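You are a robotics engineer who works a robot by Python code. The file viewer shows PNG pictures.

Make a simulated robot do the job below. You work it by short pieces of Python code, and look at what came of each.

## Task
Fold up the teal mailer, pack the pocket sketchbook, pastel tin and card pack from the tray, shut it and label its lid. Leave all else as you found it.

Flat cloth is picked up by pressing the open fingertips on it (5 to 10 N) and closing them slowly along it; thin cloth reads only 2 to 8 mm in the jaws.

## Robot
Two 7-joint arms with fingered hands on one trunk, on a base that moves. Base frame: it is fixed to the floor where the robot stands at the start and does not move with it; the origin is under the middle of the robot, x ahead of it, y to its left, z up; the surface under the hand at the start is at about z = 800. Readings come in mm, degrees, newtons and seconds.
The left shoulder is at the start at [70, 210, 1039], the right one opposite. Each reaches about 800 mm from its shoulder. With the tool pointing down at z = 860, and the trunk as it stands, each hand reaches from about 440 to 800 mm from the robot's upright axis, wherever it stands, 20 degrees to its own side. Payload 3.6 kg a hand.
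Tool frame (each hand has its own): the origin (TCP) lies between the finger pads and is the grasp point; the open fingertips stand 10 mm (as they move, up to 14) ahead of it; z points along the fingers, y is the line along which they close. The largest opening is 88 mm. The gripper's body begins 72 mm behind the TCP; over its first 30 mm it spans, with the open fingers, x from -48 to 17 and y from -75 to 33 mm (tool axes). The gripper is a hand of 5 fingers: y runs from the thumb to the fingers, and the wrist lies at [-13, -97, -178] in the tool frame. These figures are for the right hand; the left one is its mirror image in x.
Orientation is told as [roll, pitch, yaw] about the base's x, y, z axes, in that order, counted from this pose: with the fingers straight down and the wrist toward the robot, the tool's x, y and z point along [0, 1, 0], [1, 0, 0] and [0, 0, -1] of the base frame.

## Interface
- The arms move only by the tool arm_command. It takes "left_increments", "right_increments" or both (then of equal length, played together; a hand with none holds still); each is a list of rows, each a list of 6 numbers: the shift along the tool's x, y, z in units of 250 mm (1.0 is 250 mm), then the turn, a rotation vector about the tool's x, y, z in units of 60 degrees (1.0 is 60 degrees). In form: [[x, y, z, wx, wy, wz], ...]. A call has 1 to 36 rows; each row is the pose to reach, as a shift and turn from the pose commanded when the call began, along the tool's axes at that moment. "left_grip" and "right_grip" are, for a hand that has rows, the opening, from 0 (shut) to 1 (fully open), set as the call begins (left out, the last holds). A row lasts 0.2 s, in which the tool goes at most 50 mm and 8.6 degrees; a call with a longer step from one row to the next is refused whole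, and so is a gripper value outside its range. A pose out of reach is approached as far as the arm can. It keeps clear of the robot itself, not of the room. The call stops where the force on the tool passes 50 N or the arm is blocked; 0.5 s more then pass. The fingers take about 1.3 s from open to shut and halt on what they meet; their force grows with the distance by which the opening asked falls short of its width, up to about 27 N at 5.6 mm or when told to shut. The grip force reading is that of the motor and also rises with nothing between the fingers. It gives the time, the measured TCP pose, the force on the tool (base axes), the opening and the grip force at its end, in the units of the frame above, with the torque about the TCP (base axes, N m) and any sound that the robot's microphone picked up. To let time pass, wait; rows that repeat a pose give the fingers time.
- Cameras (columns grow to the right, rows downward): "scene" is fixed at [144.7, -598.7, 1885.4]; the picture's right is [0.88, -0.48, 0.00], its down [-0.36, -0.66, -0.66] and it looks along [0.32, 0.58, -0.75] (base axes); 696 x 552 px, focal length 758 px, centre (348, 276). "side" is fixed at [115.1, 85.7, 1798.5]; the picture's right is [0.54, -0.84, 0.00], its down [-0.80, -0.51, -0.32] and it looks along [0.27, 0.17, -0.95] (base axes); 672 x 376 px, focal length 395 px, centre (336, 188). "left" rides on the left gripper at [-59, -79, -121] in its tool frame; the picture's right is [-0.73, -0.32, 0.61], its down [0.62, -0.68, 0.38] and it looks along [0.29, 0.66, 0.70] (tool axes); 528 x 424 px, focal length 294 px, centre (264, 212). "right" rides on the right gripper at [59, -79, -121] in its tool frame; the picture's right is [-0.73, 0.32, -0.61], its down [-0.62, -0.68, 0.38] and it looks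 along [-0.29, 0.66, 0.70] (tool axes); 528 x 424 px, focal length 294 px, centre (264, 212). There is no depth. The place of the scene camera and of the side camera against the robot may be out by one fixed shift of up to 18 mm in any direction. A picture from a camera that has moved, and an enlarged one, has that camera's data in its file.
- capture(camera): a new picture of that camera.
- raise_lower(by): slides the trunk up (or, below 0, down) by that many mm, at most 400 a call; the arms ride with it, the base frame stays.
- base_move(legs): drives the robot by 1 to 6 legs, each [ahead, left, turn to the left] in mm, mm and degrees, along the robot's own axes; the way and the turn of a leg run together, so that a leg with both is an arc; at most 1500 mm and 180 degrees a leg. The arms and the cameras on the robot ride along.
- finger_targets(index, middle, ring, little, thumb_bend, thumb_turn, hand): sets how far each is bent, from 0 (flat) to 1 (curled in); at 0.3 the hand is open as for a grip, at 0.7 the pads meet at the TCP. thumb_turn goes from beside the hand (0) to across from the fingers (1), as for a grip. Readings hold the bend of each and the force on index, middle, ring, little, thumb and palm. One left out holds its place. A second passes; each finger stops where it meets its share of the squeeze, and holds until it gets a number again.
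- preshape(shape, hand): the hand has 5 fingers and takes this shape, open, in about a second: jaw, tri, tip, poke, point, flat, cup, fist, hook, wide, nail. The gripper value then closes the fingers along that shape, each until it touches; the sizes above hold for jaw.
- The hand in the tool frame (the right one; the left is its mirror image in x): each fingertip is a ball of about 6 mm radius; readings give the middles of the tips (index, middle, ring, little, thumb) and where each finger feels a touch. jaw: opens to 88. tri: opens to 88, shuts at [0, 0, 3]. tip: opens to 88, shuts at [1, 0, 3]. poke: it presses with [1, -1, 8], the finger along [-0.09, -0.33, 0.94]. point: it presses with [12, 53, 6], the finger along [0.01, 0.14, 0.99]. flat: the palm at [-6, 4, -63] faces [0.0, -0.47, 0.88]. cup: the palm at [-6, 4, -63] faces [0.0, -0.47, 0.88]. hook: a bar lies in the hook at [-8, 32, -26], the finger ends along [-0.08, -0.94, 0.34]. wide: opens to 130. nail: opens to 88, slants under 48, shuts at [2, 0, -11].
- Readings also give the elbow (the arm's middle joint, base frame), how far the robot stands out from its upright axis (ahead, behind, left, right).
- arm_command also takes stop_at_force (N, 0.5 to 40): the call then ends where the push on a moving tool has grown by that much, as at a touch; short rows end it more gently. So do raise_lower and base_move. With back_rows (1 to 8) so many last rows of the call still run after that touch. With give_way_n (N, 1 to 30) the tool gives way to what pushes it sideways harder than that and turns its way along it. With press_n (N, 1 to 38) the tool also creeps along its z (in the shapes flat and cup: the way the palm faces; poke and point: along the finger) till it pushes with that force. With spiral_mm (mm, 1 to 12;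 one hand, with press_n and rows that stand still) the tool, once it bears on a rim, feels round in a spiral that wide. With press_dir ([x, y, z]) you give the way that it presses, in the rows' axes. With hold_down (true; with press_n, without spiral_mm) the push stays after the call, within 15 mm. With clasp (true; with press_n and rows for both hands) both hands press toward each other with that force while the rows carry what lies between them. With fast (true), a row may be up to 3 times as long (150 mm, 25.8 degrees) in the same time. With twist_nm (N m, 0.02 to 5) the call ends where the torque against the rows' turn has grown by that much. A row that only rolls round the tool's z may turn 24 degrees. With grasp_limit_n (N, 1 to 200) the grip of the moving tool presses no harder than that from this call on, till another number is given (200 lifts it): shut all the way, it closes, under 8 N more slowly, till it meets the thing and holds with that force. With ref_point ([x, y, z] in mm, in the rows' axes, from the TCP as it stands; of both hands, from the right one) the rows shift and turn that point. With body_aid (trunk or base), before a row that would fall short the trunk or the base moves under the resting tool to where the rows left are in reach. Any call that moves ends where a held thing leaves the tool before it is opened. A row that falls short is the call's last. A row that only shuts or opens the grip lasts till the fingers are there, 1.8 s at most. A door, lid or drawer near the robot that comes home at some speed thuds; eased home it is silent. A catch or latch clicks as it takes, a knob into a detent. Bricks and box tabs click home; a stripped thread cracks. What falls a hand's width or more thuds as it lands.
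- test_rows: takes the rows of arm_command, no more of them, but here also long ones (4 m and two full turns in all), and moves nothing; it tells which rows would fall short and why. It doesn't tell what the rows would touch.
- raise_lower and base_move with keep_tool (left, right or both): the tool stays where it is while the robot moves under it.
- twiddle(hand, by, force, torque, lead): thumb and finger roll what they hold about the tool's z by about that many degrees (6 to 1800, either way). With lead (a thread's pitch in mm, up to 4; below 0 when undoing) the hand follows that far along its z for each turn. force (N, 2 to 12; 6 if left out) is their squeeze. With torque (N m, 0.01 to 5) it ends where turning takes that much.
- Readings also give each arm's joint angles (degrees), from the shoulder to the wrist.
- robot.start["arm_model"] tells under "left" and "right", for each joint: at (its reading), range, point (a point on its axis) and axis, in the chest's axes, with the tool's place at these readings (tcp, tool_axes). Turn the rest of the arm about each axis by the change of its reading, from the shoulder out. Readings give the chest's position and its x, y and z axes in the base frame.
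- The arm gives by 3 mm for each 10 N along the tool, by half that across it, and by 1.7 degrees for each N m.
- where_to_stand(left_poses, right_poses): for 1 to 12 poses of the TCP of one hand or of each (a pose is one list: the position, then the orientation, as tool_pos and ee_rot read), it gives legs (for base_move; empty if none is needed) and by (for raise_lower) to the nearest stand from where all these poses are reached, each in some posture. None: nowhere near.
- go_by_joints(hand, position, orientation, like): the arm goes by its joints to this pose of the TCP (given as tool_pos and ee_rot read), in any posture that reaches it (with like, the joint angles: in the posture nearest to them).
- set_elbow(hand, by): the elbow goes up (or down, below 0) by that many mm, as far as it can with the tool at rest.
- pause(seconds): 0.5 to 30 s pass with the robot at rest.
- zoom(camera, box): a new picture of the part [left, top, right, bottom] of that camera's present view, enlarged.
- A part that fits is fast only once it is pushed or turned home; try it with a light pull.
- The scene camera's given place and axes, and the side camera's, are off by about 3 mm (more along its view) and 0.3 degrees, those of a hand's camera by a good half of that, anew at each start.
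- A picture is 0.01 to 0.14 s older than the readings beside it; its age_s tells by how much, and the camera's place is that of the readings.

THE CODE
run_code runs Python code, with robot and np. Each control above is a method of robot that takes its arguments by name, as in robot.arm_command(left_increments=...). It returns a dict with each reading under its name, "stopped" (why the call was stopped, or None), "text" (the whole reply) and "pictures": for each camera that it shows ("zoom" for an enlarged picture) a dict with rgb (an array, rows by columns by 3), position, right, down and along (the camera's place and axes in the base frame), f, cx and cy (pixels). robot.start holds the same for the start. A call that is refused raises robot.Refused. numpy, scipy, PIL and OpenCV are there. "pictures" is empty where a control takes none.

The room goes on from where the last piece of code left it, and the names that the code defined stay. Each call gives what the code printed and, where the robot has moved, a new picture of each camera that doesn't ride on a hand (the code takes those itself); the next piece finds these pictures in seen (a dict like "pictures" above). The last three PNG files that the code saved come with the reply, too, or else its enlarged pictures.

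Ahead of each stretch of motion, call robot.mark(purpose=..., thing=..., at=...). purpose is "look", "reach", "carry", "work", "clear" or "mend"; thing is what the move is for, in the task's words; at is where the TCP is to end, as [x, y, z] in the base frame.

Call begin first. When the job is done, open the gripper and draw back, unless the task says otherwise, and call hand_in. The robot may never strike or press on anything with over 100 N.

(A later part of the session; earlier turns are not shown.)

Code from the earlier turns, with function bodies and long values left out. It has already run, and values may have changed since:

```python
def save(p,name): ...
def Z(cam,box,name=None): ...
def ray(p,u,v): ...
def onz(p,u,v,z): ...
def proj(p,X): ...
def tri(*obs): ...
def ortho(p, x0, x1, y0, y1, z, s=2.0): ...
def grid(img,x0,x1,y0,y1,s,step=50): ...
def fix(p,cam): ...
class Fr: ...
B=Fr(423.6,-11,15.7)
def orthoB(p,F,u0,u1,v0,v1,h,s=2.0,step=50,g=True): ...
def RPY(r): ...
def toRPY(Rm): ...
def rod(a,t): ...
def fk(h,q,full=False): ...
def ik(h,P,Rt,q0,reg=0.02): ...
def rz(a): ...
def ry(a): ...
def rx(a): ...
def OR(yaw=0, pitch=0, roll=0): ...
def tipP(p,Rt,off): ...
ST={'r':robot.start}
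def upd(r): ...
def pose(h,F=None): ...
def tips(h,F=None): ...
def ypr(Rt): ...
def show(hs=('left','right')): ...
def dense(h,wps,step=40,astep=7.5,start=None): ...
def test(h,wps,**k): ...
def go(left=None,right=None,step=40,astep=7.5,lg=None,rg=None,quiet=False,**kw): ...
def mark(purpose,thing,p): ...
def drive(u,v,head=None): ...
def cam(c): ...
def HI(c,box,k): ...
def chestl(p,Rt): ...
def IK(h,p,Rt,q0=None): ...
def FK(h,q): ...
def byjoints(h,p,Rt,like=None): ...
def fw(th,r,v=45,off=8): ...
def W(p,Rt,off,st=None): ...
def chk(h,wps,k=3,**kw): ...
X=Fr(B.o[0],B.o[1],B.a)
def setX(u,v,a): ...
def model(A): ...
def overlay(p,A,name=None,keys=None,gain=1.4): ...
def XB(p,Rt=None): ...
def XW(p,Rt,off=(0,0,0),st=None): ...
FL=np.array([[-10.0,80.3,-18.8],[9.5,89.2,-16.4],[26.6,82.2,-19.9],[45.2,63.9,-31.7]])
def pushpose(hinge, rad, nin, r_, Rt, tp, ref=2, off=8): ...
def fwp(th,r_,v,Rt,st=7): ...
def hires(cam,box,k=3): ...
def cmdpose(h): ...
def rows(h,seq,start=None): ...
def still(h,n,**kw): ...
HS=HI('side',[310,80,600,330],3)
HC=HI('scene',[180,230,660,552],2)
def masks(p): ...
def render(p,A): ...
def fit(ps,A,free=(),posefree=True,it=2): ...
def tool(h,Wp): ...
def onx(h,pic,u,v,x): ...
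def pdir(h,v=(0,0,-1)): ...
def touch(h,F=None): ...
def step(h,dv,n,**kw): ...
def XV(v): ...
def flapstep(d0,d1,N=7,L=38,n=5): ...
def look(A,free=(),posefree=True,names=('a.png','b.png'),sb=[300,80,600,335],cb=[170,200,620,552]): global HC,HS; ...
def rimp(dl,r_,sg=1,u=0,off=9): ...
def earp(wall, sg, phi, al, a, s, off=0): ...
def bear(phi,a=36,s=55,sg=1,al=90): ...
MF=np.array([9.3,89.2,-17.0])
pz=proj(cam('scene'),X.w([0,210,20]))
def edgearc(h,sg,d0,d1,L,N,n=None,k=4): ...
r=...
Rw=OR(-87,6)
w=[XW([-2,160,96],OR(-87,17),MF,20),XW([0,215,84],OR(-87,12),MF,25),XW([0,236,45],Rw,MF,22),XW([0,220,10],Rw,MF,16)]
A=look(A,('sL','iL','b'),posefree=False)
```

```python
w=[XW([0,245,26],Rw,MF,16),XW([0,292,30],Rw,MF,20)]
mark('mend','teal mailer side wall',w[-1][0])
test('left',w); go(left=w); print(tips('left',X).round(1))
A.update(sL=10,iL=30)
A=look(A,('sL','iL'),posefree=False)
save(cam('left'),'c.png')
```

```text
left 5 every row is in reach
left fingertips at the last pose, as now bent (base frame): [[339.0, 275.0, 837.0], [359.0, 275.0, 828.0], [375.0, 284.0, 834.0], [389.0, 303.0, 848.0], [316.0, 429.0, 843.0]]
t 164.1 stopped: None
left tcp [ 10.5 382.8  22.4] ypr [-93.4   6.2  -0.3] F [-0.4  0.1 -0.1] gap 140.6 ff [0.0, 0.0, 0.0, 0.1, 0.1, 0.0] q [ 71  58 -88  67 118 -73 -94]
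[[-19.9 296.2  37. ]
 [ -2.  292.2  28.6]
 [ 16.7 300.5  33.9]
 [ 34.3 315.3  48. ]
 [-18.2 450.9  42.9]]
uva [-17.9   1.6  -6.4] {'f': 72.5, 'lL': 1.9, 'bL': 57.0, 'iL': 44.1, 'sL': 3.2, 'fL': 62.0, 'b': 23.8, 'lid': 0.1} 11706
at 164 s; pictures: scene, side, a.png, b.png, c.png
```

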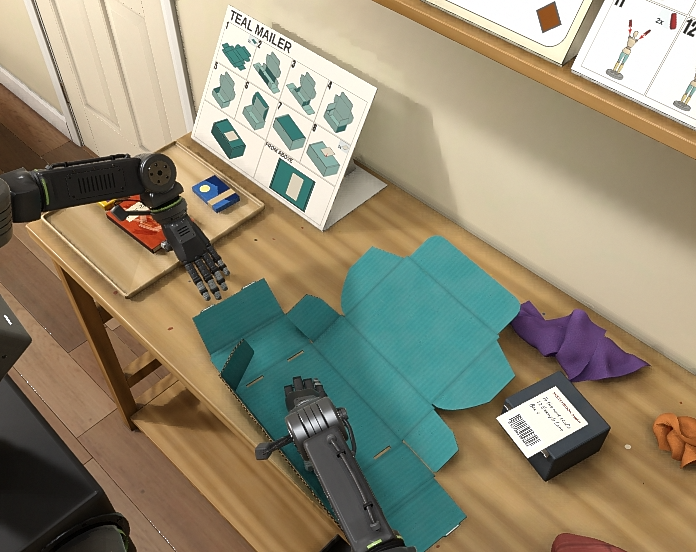

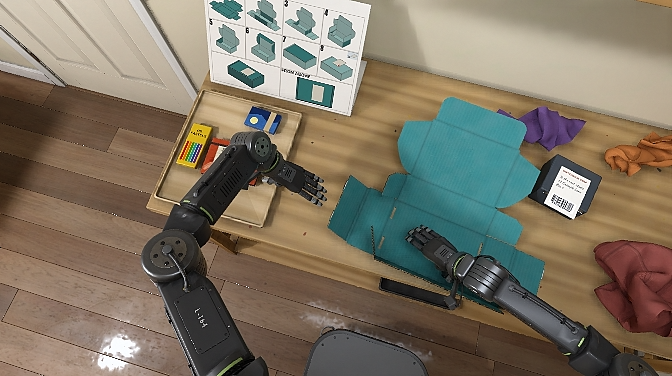

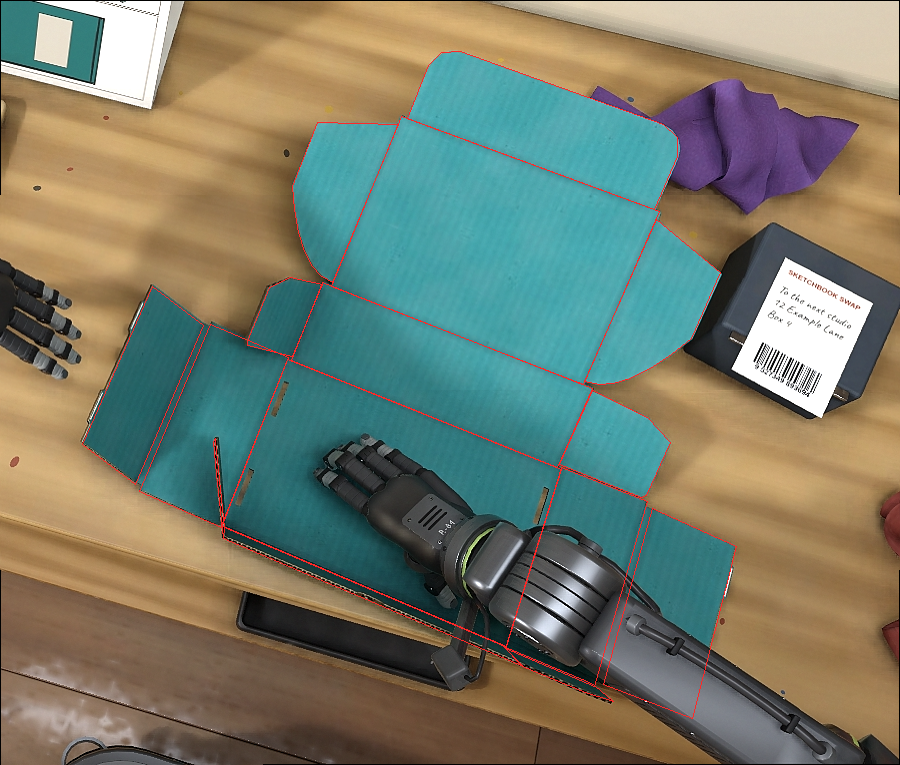

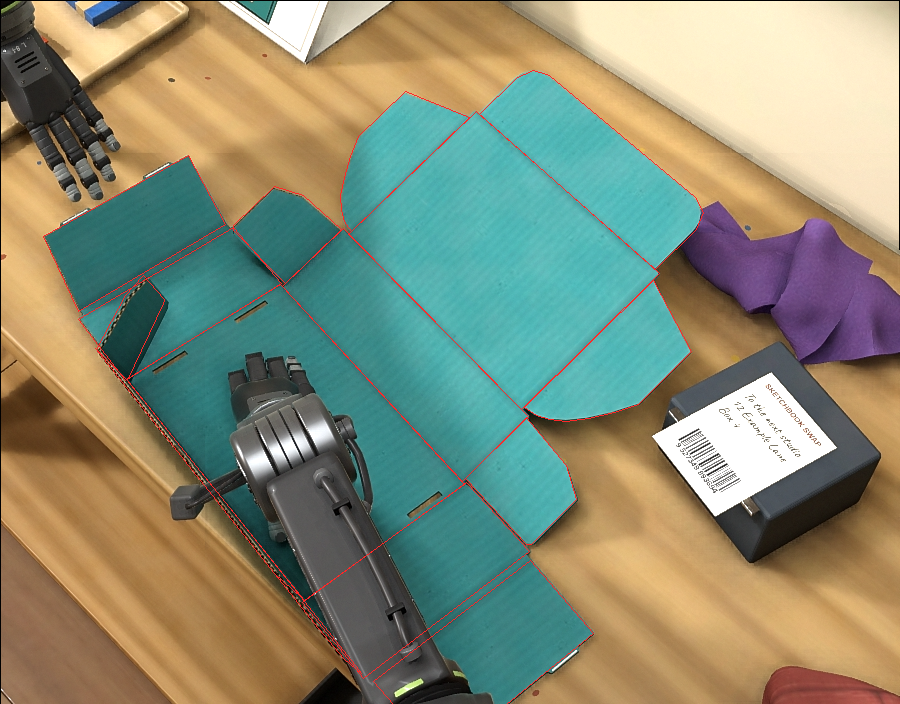

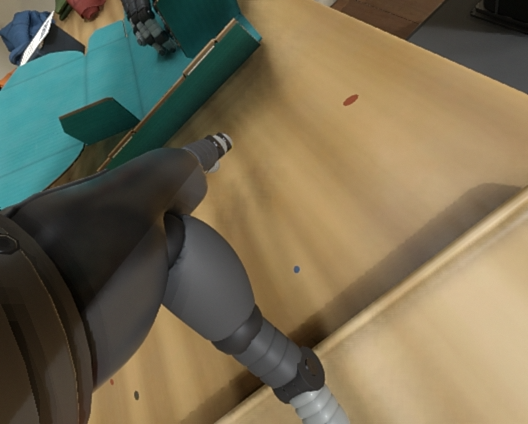

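```python
def sidep(ps,r_,sg,Rt,tp,u=0,st=8,ref=1):
    t=np.radians(ps); p=pushpose([u,sg*124,2.5],np.array([0,sg*np.cos(t),np.sin(t)]),np.array([0,-sg*np.sin(t),np.cos(t)]),r_,Rt,tp,ref=ref,off=7.5)
    return XB(p,Rt)+(st,)
w=[XW([0,256,21],Rw,MF,18),XW([0,226,8.5],Rw,MF,15),XW([0,205,8],Rw,MF,6),XW([0,186,9],Rw,MF,6)]
mark('work','teal mailer side wall',w[-1][0])
test('left',w); r=go(left=w); print(tips('left',X).round(1),touch('left'))
A.update(sL=14,iL=50)
A=look(A,('sL','iL'),posefree=False)
```

```text
left 14 every row is in reach
left fingertips at the last pose, as now bent (base frame): [[357.0, 170.0, 816.0], [375.0, 170.0, 807.0], [393.0, 181.0, 812.0], [407.0, 199.0, 827.0], [333.0, 324.0, 822.0]]
t 168.5 stopped: None
left tcp [  0.6 276.7   1.1] ypr [-93.2   6.    0.1] F [ 0.4  1.8 -1.4] gap 139.1 ff [0.0, 1.4, 0.0, 0.0, 0.1, 0.0] q [ 69  54 -90  82 112 -61 -78]
[[-17.5 190.8  15.8]
 [ -0.2 183.7   9.9]
 [ 19.  194.1  13. ]
 [ 36.5 209.   27.3]
 [-16.5 344.4  21.3]] [None, [-1.2, 194.9, 35.6], None, None, None]
uva [-17.9   1.6  -6.4] {'f': 72.5, 'lL': 1.9, 'bL': 57.0, 'iL': 44.9, 'sL': 24.6, 'fL': 62.0, 'b': 23.8, 'lid': 0.1} 11531
at 169 s; pictures: scene, side, a.png, b.png
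```

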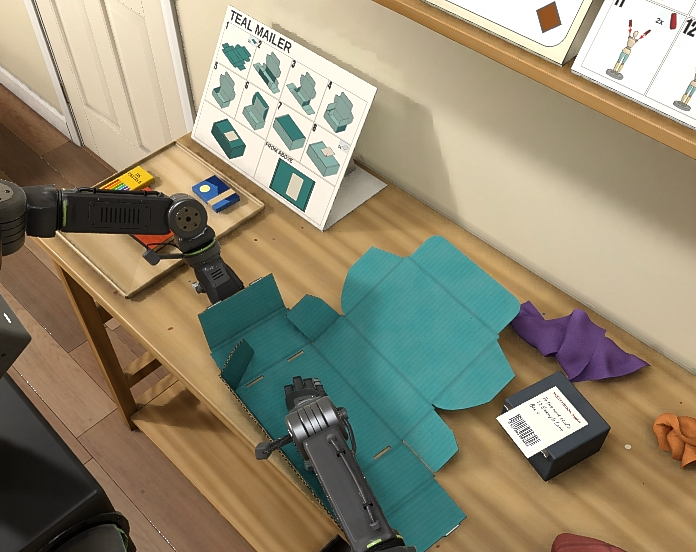

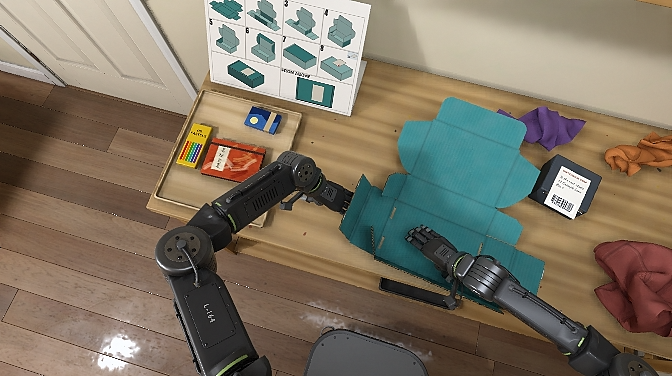

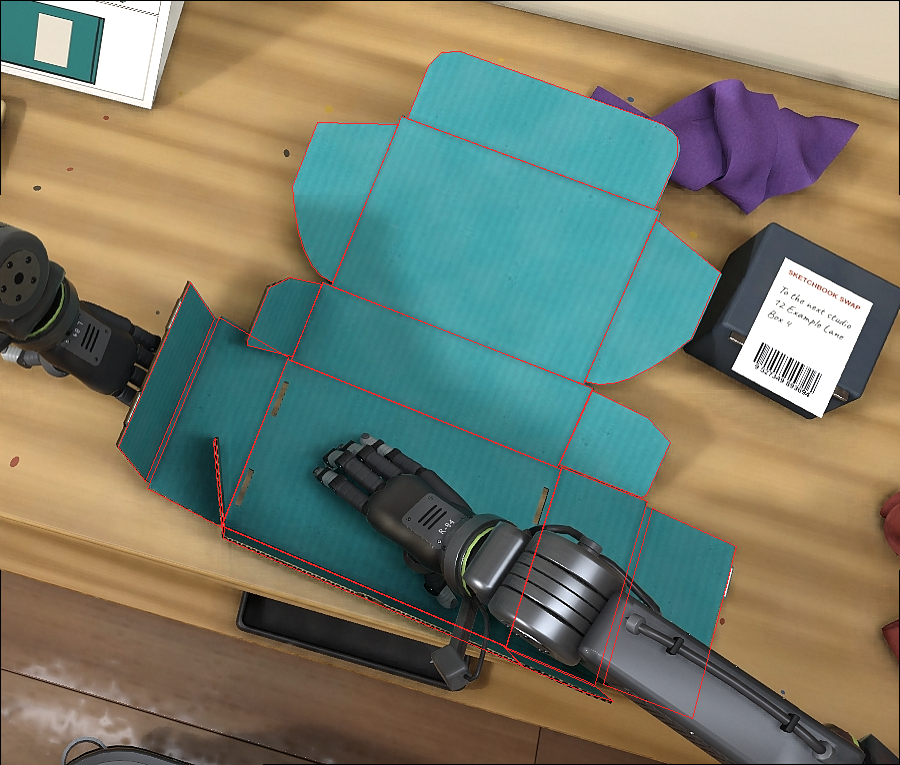

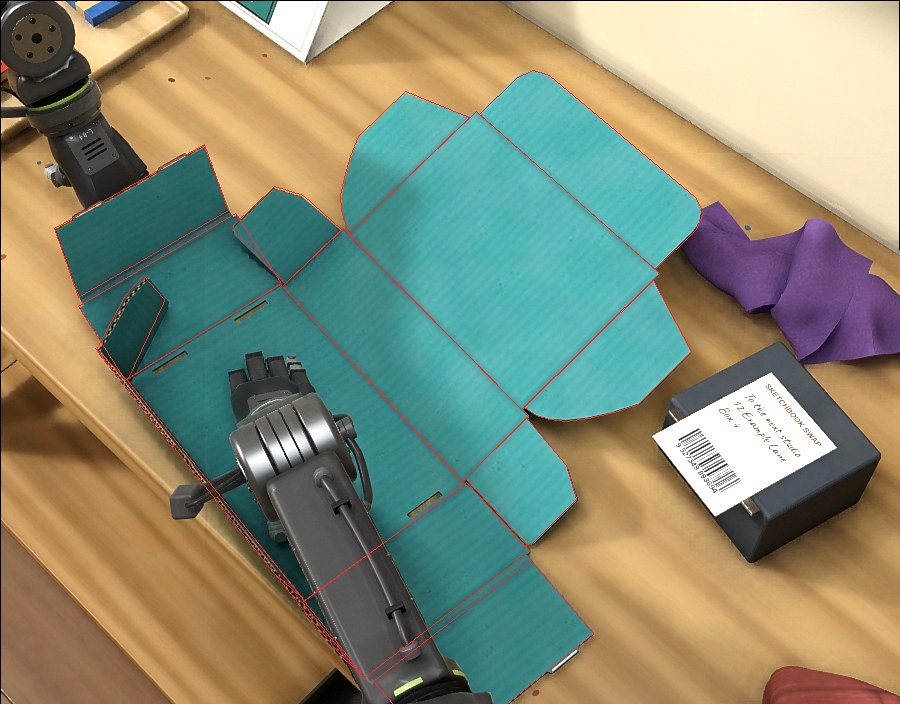

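```python
FLn=np.array(ST['r']['left_fingertips'][:4])
w=[sidep(ps,58,1,Rw,FLn,st=8) for ps in (30,42,55,68,80,92,104)]
mark('work','teal mailer side wall',w[-1][0])
test('left',w); r=go(left=w); print(tips('left',X).round(1),touch('left')); show(('right',))
A.update(sL=102,iL=45,fL=110,bL=105)
A=look(A,('sL','iL','b','f'),posefree=False)
Z('scene',[pz[0]-50,pz[1]-65,pz[0]+110,pz[1]+65],'c.png')
```

```text
left 14 every row is in reach
left fingertips at the last pose, as now bent (base frame): [[367.0, 107.0, 866.0], [386.0, 102.0, 861.0], [403.0, 115.0, 863.0], [418.0, 133.0, 877.0], [345.0, 259.0, 872.0]]
t 172.0 stopped: None
left tcp [ -7.2 211.7  52.3] ypr [-93.6   6.1   0.3] F [0.5 5.2 2.3] gap 140.2 ff [0.1, 4.2, 0.0, 0.1, 0.1, 0.0] q [ 76  52 -91  92 108 -61 -63]
[[-18.8 124.8  66.4]
 [  0.4 125.8  54.5]
 [ 18.  125.8  66.4]
 [ 35.5 143.2  78.5]
 [-16.5 279.   72.7]] [None, [-3.2, 118.0, 53.3], None, None, None]
t 172.0 stopped: None
right tcp [-50.5   1.6  -4.5] ypr [58.7 -1.3 -0.6] F [-2.5 -1.2 28.4] gap 130.2 ff [0.1, 16.2, 0.0, 0.1, 12.0, 0.0] q [ 52  37 -79 109  48 -50  15]
uva [-17.9   1.6  -6.4] {'f': 69.3, 'lL': 1.9, 'bL': 105.0, 'iL': 46.9, 'sL': 96.6, 'fL': 110.0, 'b': 23.5, 'lid': 0.1} 8518
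at 174 s; pictures: scene, side, a.png, b.png, c.png
```

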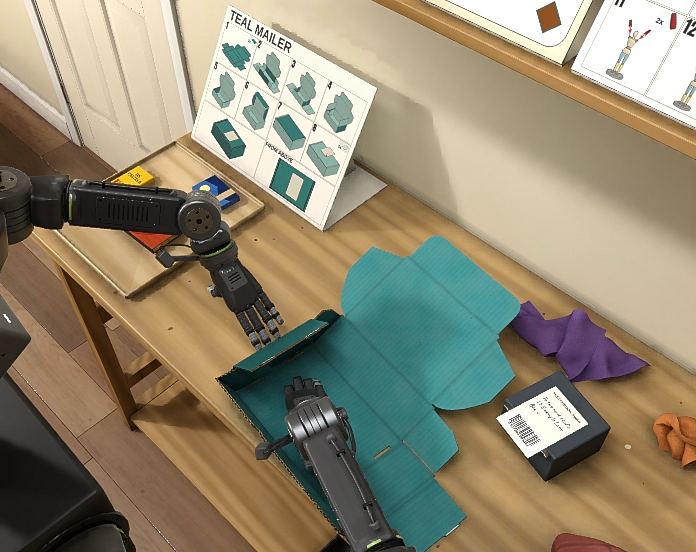

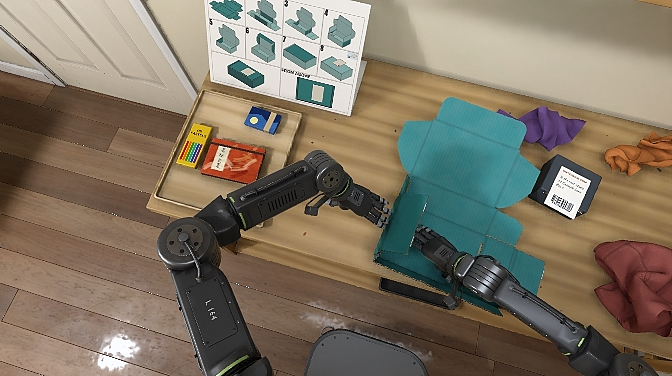

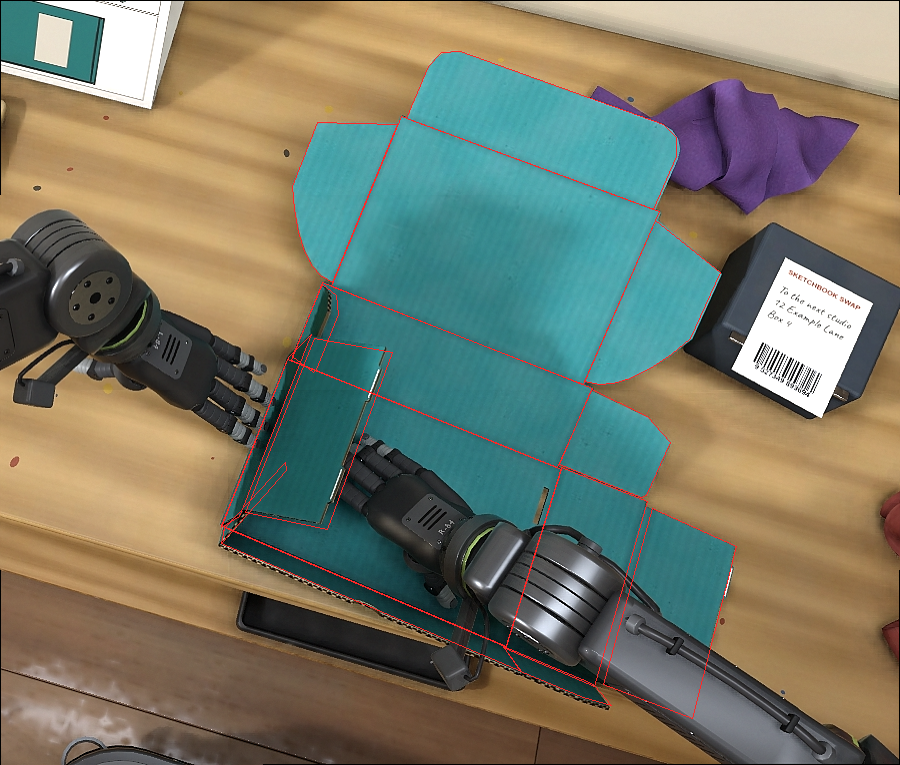

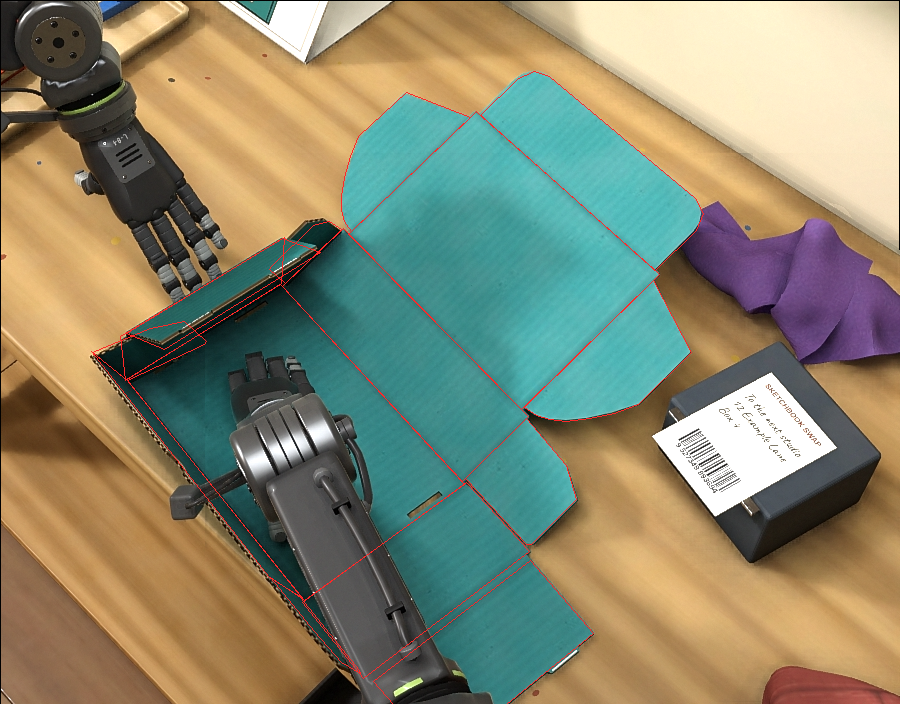

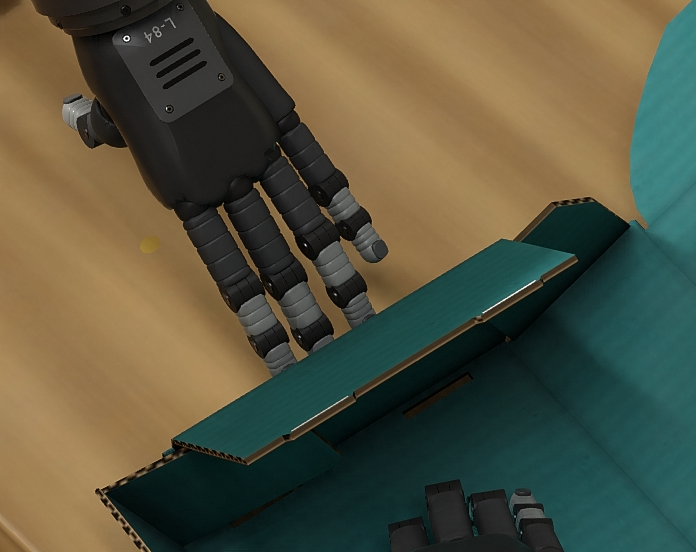

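```python
w=[sidep(ps,58,1,Rw,FLn,st=14) for ps in (85,65,45,32)]+[XW([0,208,50],Rw,MF,18),XW([0,222,110],OR(-85,3),MF,30),XW([3,170,175],OR(-82,0),MF,40)]
mark('clear','teal mailer side wall',w[-1][0])
test('left',w); r=go(left=w)
A.update(sL=48,iL=47,fL=70,bL=62)
A=look(A,('sL','iL','b','f'),posefree=False)
Z('scene',[pz[0]-50,pz[1]-65,pz[0]+110,pz[1]+65],'c.png')
```

```text
left 16 every row is in reach
left fingertips at the last pose, as now bent (base frame): [[361.0, 157.0, 978.0], [380.0, 160.0, 968.0], [397.0, 167.0, 978.0], [409.0, 187.0, 991.0], [326.0, 305.0, 971.0]]
t 177.4 stopped: None
left tcp [ -8.6 260.  157.5] ypr [-88.5   0.   -0.4] F [-0.7  0.4 -0.5] gap 137.0 ff [0.1, 0.1, 0.1, 0.0, 0.1, 0.0] q [ 82  62 -84  94 118 -71 -62]
uva [-17.9   1.6  -6.4] {'f': 68.8, 'lL': 1.9, 'bL': 62.0, 'iL': 48.9, 'sL': 44.6, 'fL': 70.0, 'b': 23.5, 'lid': 0.1} 9602
at 177 s; pictures: scene, side, a.png, b.png, c.png
```

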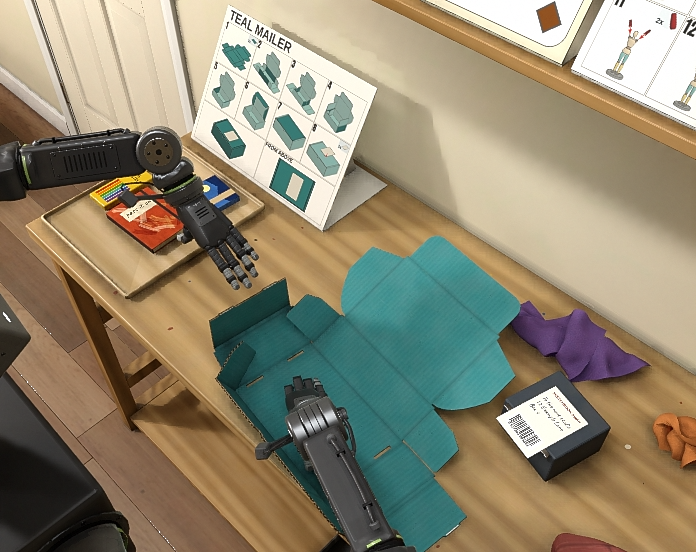

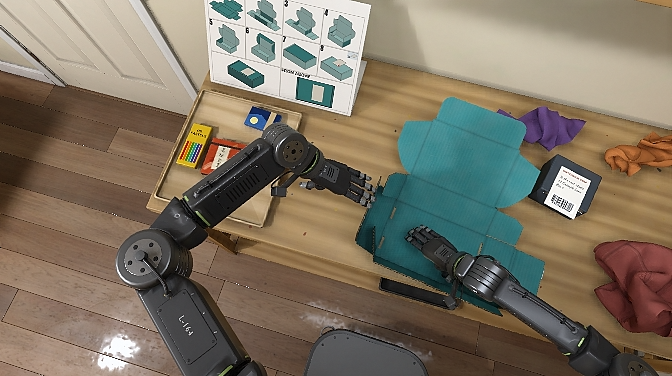

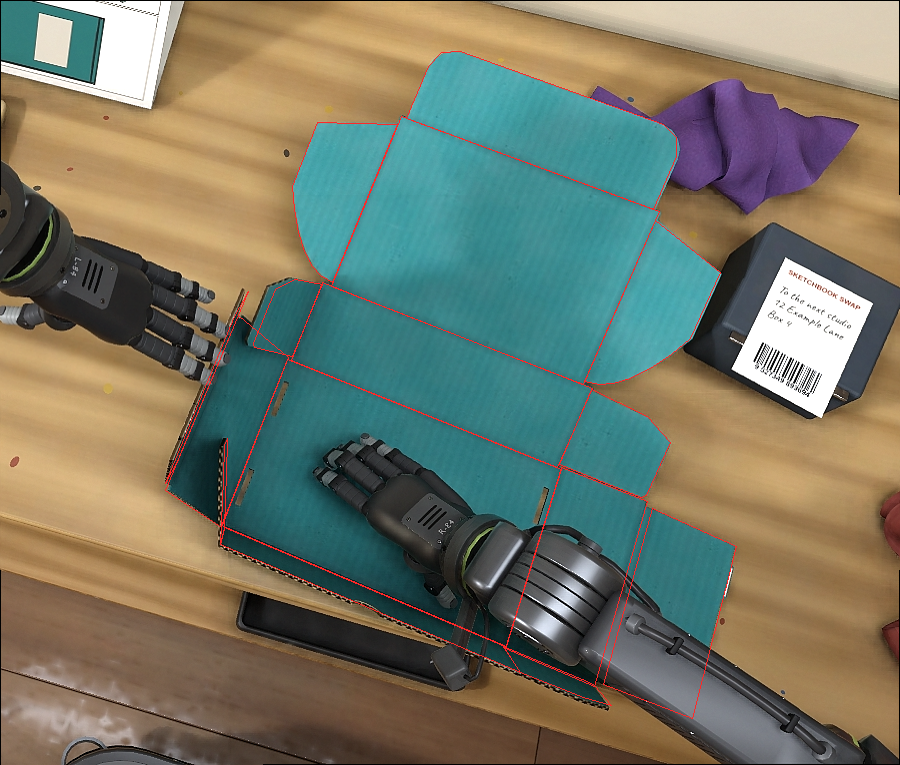

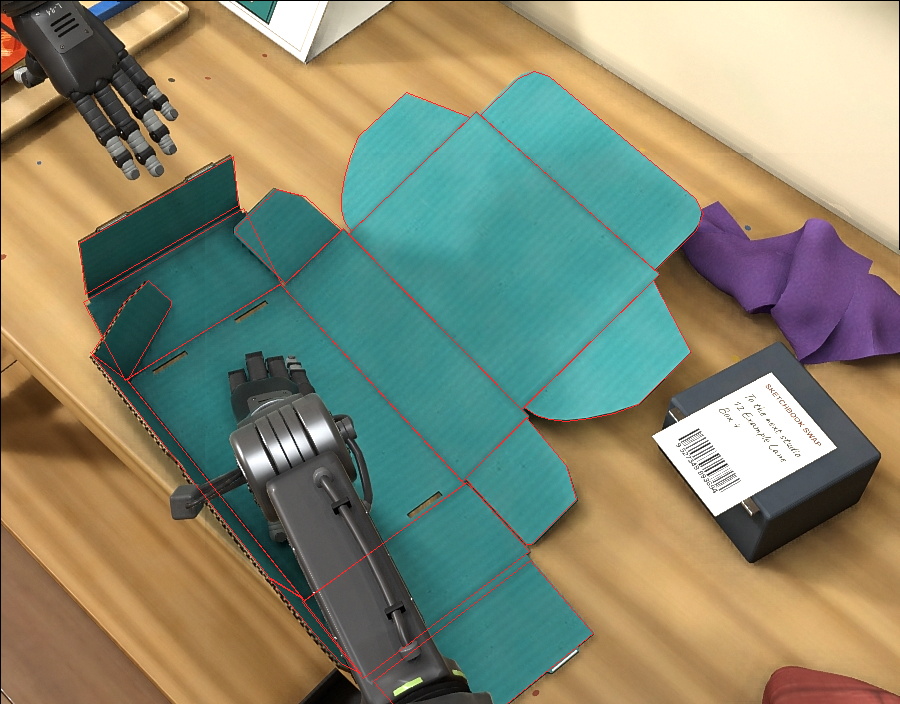

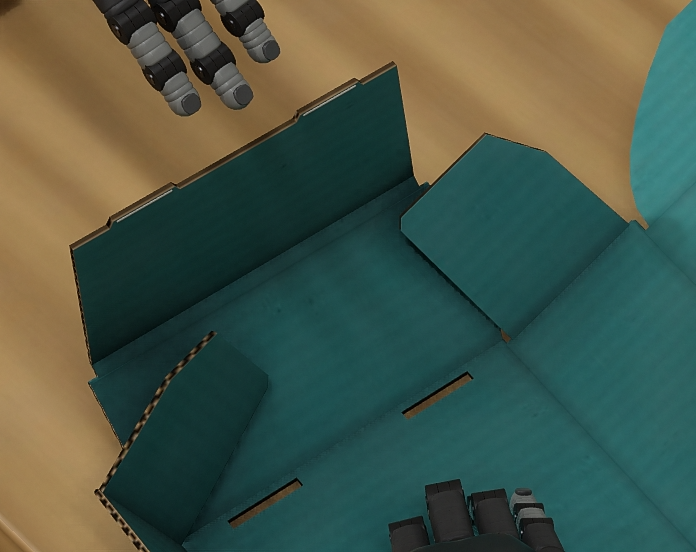

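```python
p,Rt=pose('right',X); print(p,ypr(Rt))
mark('clear','teal mailer',XB(p+[6,-85,4]))
R2=rz(6)@Rt@rx(0)
R2=OR(72,3)
MR=np.array([-9.3,72,-12.3]); t=tips('right',X)[1]
r=still('right',4,press_n=3,hold_down=True)
p0=cmdpose('right'); t=tips('right',X)[1]
r=go(right=[XW(t+[0,-8,0],R2,MR,8),XW(t+[4,-88,0],R2,MR,16)],press_n=3,hold_down=True,press_dir=pdir('right')); print(tips('right',X).round(1))
mark('reach','teal mailer',XB([8,38,12]))
r=upd(robot.preshape(hand='left',shape='jaw'))
Rh=OR(-82)
w=[XW([8,130,172],Rh,st=40),XW([8,52,110],Rh,st=35),XW([8,38,40],Rh,st=25),XW([8,38,17],Rh,st=10)]
test('left',w); go(left=w,lg=0.6)
r=still('left',6,press_n=22,hold_down=True); print(tips('left',X).round(1))
```

```text
[-32.15266698  -3.62498556  -4.6       ] [65.14968495 -1.4        -0.5       ]
t 178.9 stopped: None
right tcp [-49.6   1.2  -1.5] ypr [58.6 -0.6 -0.3] F [0.4 0.7 6.7] gap 127.8 ff [0.0, 5.3, 0.0, 0.0, 1.3, 0.1] q [ 52  37 -79 110  48 -51  15]
t 181.4 stopped: None
right tcp [-53.6 -97.3   3.1] ypr [65.3  3.2  0.2] F [-0.4 -0.4  1.7] gap 129.1 ff [0.0, 1.7, 0.1, 0.1, 0.0, 0.0] q [ 55  51 -79 111  68 -49  -8]
[[  -7.3  -33.5   11.7]
 [   6.7  -38.2    9.3]
 [  19.5  -41.1   14.2]
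 [  34.   -51.9   31.8]
 [ -46.2 -168.8   19.9]]
left 13 every row is in reach
left fingertips at the last pose, as now bent (base frame): [[419.0, -25.0, 815.0], [435.0, -23.0, 814.0], [449.0, -19.0, 818.0], [461.0, -12.0, 835.0], [393.0, 74.0, 816.0]]
t 186.4 stopped: None
left tcp [-2.8 37.3 16.9] ypr [-88.5   0.1   0.2] F [ 0.6  0.7 -0.7] gap 52.9 ff [0.1, 0.1, 0.0, 0.0, 0.1, 0.0] q [ 73  32 -95  89  99 -45 -41]
t 188.3 stopped: None
left tcp [-4.  37.9 13.6] ypr [-88.4  -0.3   0.4] F [-0.8  4.1 23.5] gap 54.5 ff [5.9, 7.6, 0.0, 0.0, 9.5, 0.0] q [ 72  31 -94  88  99 -45 -42]
[[ 8.5  5.6  9.7]
 [23.6  8.5 11.2]
 [37.   8.2 14.1]
 [50.7  8.3 23.7]
 [ 4.8 70.2 10.4]]
at 188 s; pictures: scene, side
```

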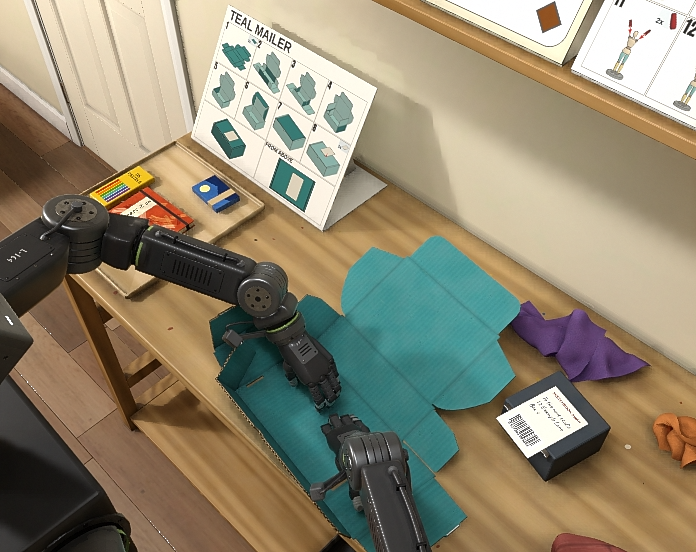

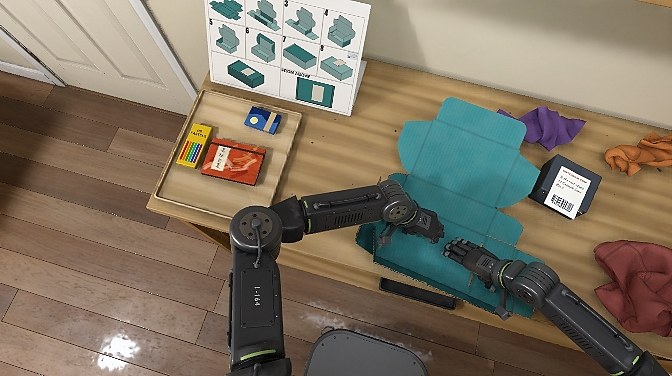

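```python
FR=FL*[-1,1,1]
def earpush(wall,sg,phi,al,a,s,Rt,tp,st=10,off=7):
    p0=earp(wall,sg,phi,al,a,s); no=earp(wall,sg,phi,al,a,s,1)-p0
    o=tp@Rt.T; d=-(o@no); wt=np.exp((d-d.max())/6); wt/=wt.sum()
    p=p0-wt@o; pen=(-((p+o-p0)@no)).max()
    return XB(p+(pen+off)*no,Rt)+(st,)
def yw(al): return OR(70+al*0.22,-4)
arc=[earpush(-1,-1,69,al,38,50,yw(al),FR,st=12) for al in (-12,5,20,35,50,65,80,95,108,120,131)]
p,Rt=pose('right',X)
pre=[XW(p+[0,-25,40],OR(72,2),st=22),XW([-75,-255,85],OR(72,-2),st=35),(arc[0][0]+[-12,-8,25],arc[0][1],30)]
test('right',pre+arc)
mark('reach','teal mailer front ear',arc[0][0])
go(right=pre)
r=upd(robot.finger_targets(hand='right',index=0,middle=0,ring=0,little=0)); print(r['right_fingertips']); print(tips('right',X).round())
mark('work','teal mailer front ear',arc[-1][0])
r=go(right=arc); print(touch('right')); show(('left',))
A['fR']=130
A=look(A,('f',),posefree=False)
```

```text
right 35 every row is in reach
right fingertips at the last pose, as now bent (base frame): [[369.0, -129.0, 846.0], [382.0, -123.0, 845.0], [395.0, -119.0, 849.0], [412.0, -121.0, 865.0], [417.0, -261.0, 837.0]]
t 191.8 stopped: None
right tcp [-228.1 -195.1   21.8] ypr [60.9 -3.8 -0.1] F [ 1.4 -1.3  0.8] gap 129.7 ff [0.0, 0.0, 1.5, 0.0, 0.1, 0.0] q [ 38  92 -84 143  52 -22  -1]
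[[9.4, 81.4, -20.7], [-8.1, 89.1, -16.2], [-20.3, 81.4, -20.3], [-45.6, 65.2, -31.8], [-0.1, -70.9, -12.9]]
[[-165. -142.   46.]
 [-145. -141.   42.]
 [-137. -153.   46.]
 [-120. -178.   56.]
 [-214. -285.   28.]]
t 199.5 stopped: None
right tcp [ -75.3 -168.3   30. ] ypr [92.4 -4.3  0.1] F [ 0.7 -0.3  1.1] gap 137.1 ff [0.7, 0.0, 0.0, 0.0, 0.0, 0.1] q [ 58  63 -78 106 108 -54 -64]
[[-64.4, -93.0, 57.1], None, None, None, None]
t 199.5 stopped: None
left tcp [-1.  35.9 11.7] ypr [-88.2  -0.1   0.5] F [ 3.5 -1.4 22.8] gap 50.6 ff [5.9, 4.5, 0.0, 0.0, 12.4, 0.0] q [ 72  31 -94  87  99 -45 -42]
uva [-17.9   1.6  -6.4] {'f': 70.5, 'lL': 1.9, 'bL': 62.0, 'iL': 48.9, 'sL': 44.6, 'fL': 70.0, 'b': 23.5, 'lid': 0.1, 'fR': 130.0} 27343
at 200 s; pictures: scene, side, a.png, b.png
```

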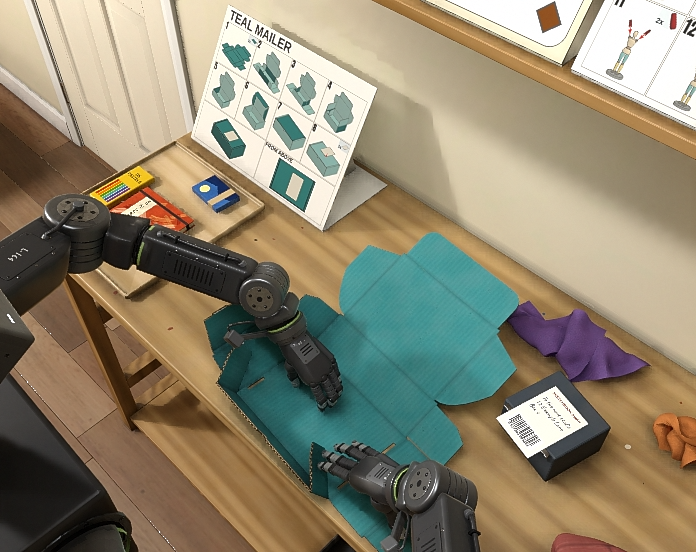

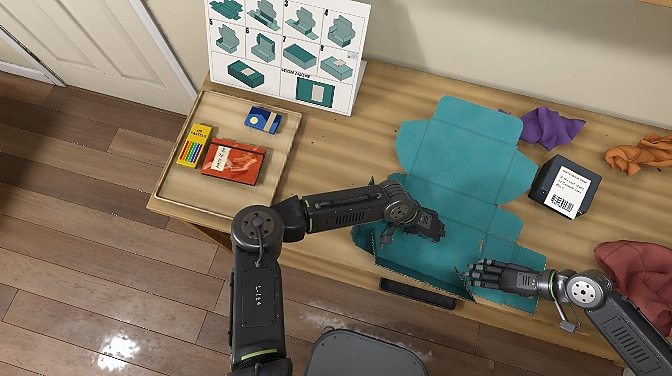

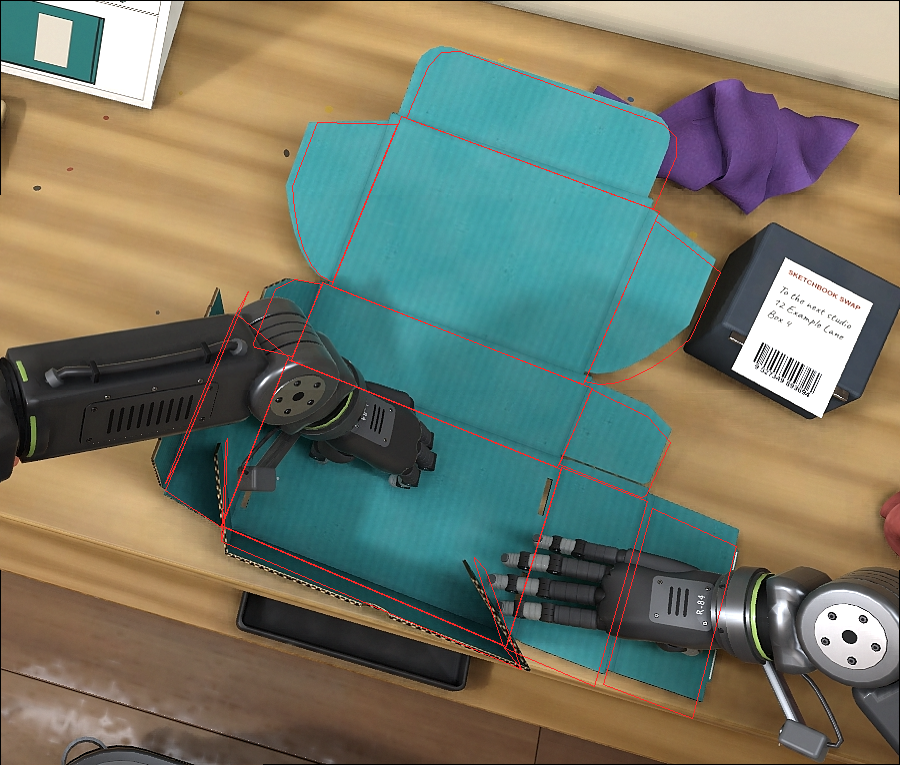

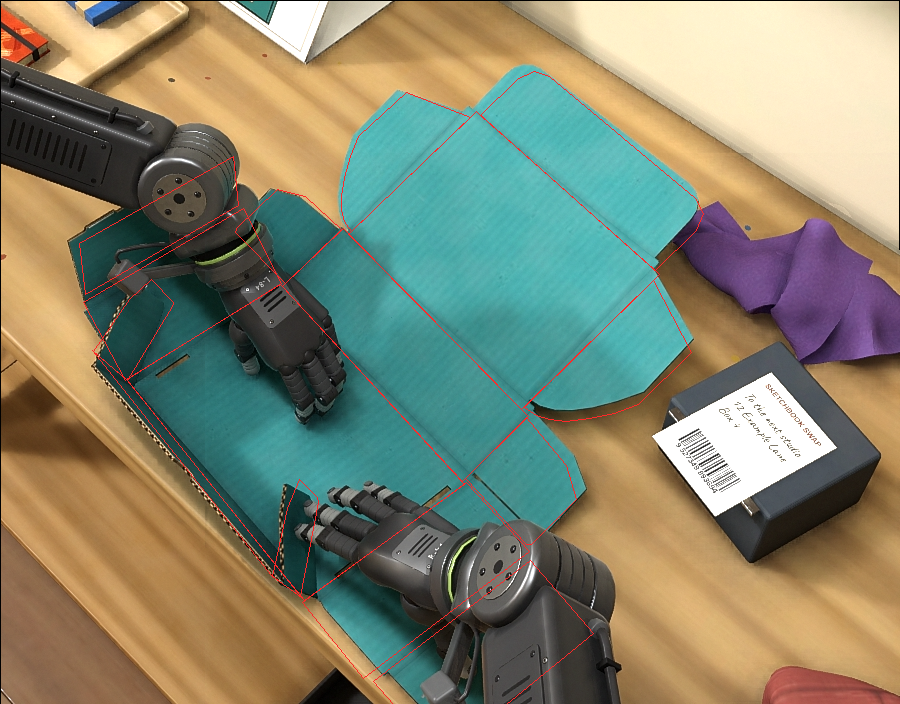

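```python
A=look(A,('f','sL','iL'))
print(A,X.uva)
show(('left','right'))
print(tips('right',X).round(1)); print(tips('left',X).round(1))
print(pose('right',X)[0], pose('left',X)[0])
save(cam('right')['rgb'],'c.png') if False else None
print(FL,FR)
```

```text
uva [-13.7  -2.   -4.2] {'f': 66.7, 'lL': 1.9, 'bL': 62.0, 'iL': 47.0, 'sL': 36.0, 'fL': 70.0, 'b': 23.5, 'lid': 0.1, 'fR': 130.0} 9836
{'f': np.float64(66.69390653400616), 'lL': np.float64(1.880468167678773), 'bL': 62, 'iL': np.float64(47.046742993856256), 'sL': np.float64(35.997875845073665), 'fL': 70, 'b': np.float64(23.49770900985464), 'lid': np.float64(0.1494110191042355), 'fR': 130} (np.float64(-13.743016796478214), np.float64(-2.0492258630705797), np.float64(-4.241730012920349))
t 199.5 stopped: None
left tcp [-1.  35.9 11.7] ypr [-88.2  -0.1   0.5] F [ 3.5 -1.4 22.8] gap 50.6 ff [5.9, 4.5, 0.0, 0.0, 12.4, 0.0] q [ 72  31 -94  87  99 -45 -42]
right tcp [ -75.3 -168.3   30. ] ypr [92.4 -4.3  0.1] F [ 0.7 -0.3  1.1] gap 137.1 ff [0.7, 0.0, 0.0, 0.0, 0.0, 0.1] q [ 58  63 -78 106 108 -54 -64]
[[ -67.6  -92.4   56.8]
 [ -50.1  -82.5   52.9]
 [ -32.8  -88.    58.2]
 [ -11.7 -103.7   65.5]
 [ -40.6 -241.5   37.5]]
[[ 9.5  5.5  8.5]
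 [21.5  7.4  8.7]
 [36.1  8.4 12.2]
 [49.8  8.  21.8]
 [ 5.6 70.2  9.7]]
[ -49.05472495 -170.3566953    30.        ] [ 9.87076349 38.8062001  11.7       ]
[[-10.   80.3 -18.8]
 [  9.5  89.2 -16.4]
 [ 26.6  82.2 -19.9]
 [ 45.2  63.9 -31.7]] [[ 10.   80.3 -18.8]
 [ -9.5  89.2 -16.4]
 [-26.6  82.2 -19.9]
 [-45.2  63.9 -31.7]]
at 200 s; pictures: a.png, b.png
```

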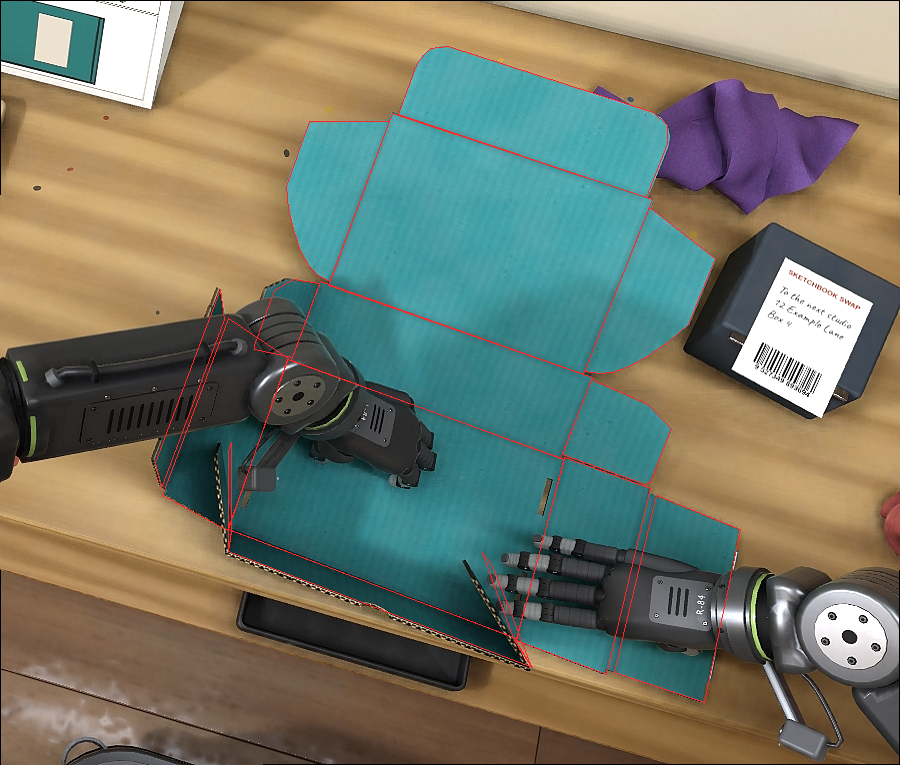

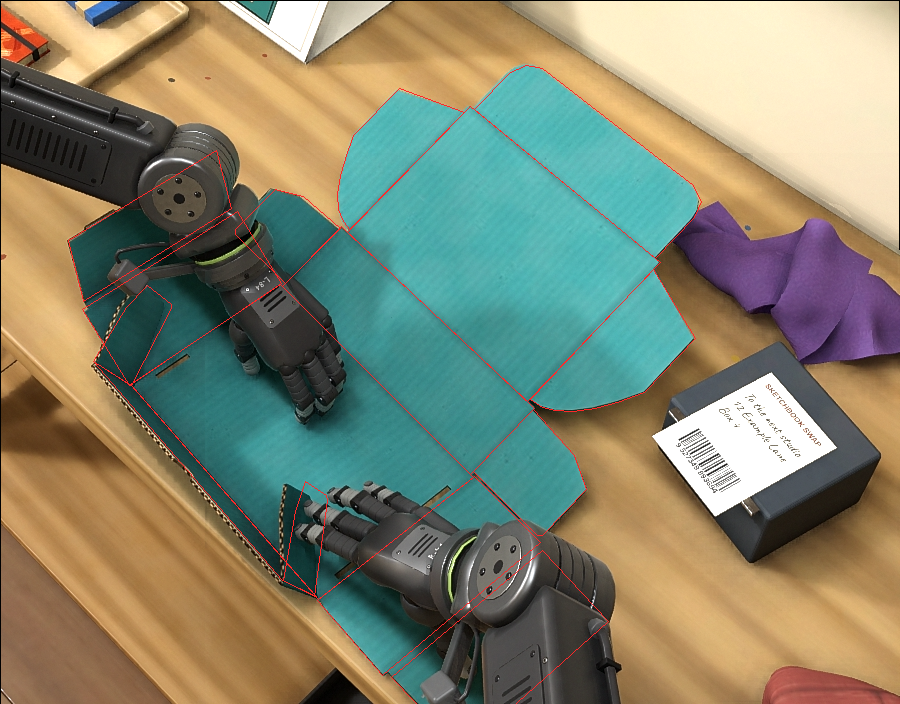

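```python
for nm,a,b in [('lab FL',(732,381),(652,436)),('lab FR',(822,417),(718,516)),('lab BL',(787,258),(773,373)),('lab BR',(873,304),(836,447)),('disp top BL',(772,224),(779,343))]:
    r=tri([HS,HC],[a,b]) if False else None
```

```text
at 200 s; pictures: none, as the robot has not moved
```

```python
for nm,a,b in [('lab FL',(732,381),(652,436)),('lab FR',(822,417),(718,516)),('lab BL',(787,258),(773,373)),('lab BR',(873,304),(836,447)),('disp top BL',(772,224),(779,343))]:
    p,e=tri((HS,*a),(HC,*b)); print(nm,X.l(p).round(1),B.l(p).round(1),p.round(1),np.round(e,1))
for nm,pic,a in [('FL bot',HS,(684,348)),('FR bot',HC,(755,562)),('FR bot',HS,(840,417)),('BR bot',HC,(868,487))]:
    print(nm,X.l(onz(pic,*a,800)).round(1))
```

```text
lab FL [ 168.8 -213.7   80.3] [ 138.8 -227.7   80.3] [ 619.1 -191.5  880.3] [4.4 4.4]
lab FR [ 163.5 -288.3   74.7] [ 127.9 -301.7   74.7] [ 628.6 -265.7  874.7] [0.7 0.7]
lab BL [ 289.  -235.5   77.2] [ 257.  -258.2   77.2] [ 741.1 -189.   877.2] [0.5 0.5]
lab BR [ 272.9 -308.8   78.5] [ 235.6 -330.2   78.5] [ 740.  -264.   878.5] [0.6 0.6]
disp top BL [ 317.4 -219.3   73.5] [ 286.6 -244.2   73.5] [ 765.8 -167.5  873.5] [0.2 0.2]
FL bot [ 216.4 -199.5    0. ]
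FR bot [ 196.4 -315.2    0. ]
FR bot [ 202.7 -339.     0. ]
BR bot [ 314.8 -331.5    0. ]
at 200 s; pictures: none, as the robot has not moved
```

```python
TH=np.array([-8.4,-70.8,-2.2])
pR,RR=pose('right',X); print('thumb tool',(RR.T@(tips('right',X)[4]-pR)).round(1))
TH=RR.T@(tips('right',X)[4]-pR)
def alltips(w,tp):
    p,Rt=w[0],w[1]; return np.array([X.l(B.w(p+Rt@t)) for t in tp]).round(0)
def Rr(y,p,r): return OR(y,p)@ry(r)
for r in (-12,12):
    Rt=Rr(70,6,r); print(r,(np.vstack([FR,TH])@Rt.T).round(1))
```

```text
thumb tool [ -0.1 -70.9 -12.9]
-12 [[ 15.   81.3   7.8]
 [ 36.5  83.1   8.6]
 [ 49.4  71.8  16.3]
 [ 58.5  50.8  33.5]
 [-26.1 -64.1  20. ]]
12 [[ 22.5  79.1  12. ]
 [ 42.8  80.4   4.7]
 [ 56.8  67.9   5.3]
 [ 70.2  44.5  14.8]
 [-21.1 -66.   19.9]]
at 200 s; pictures: none, as the robot has not moved
```

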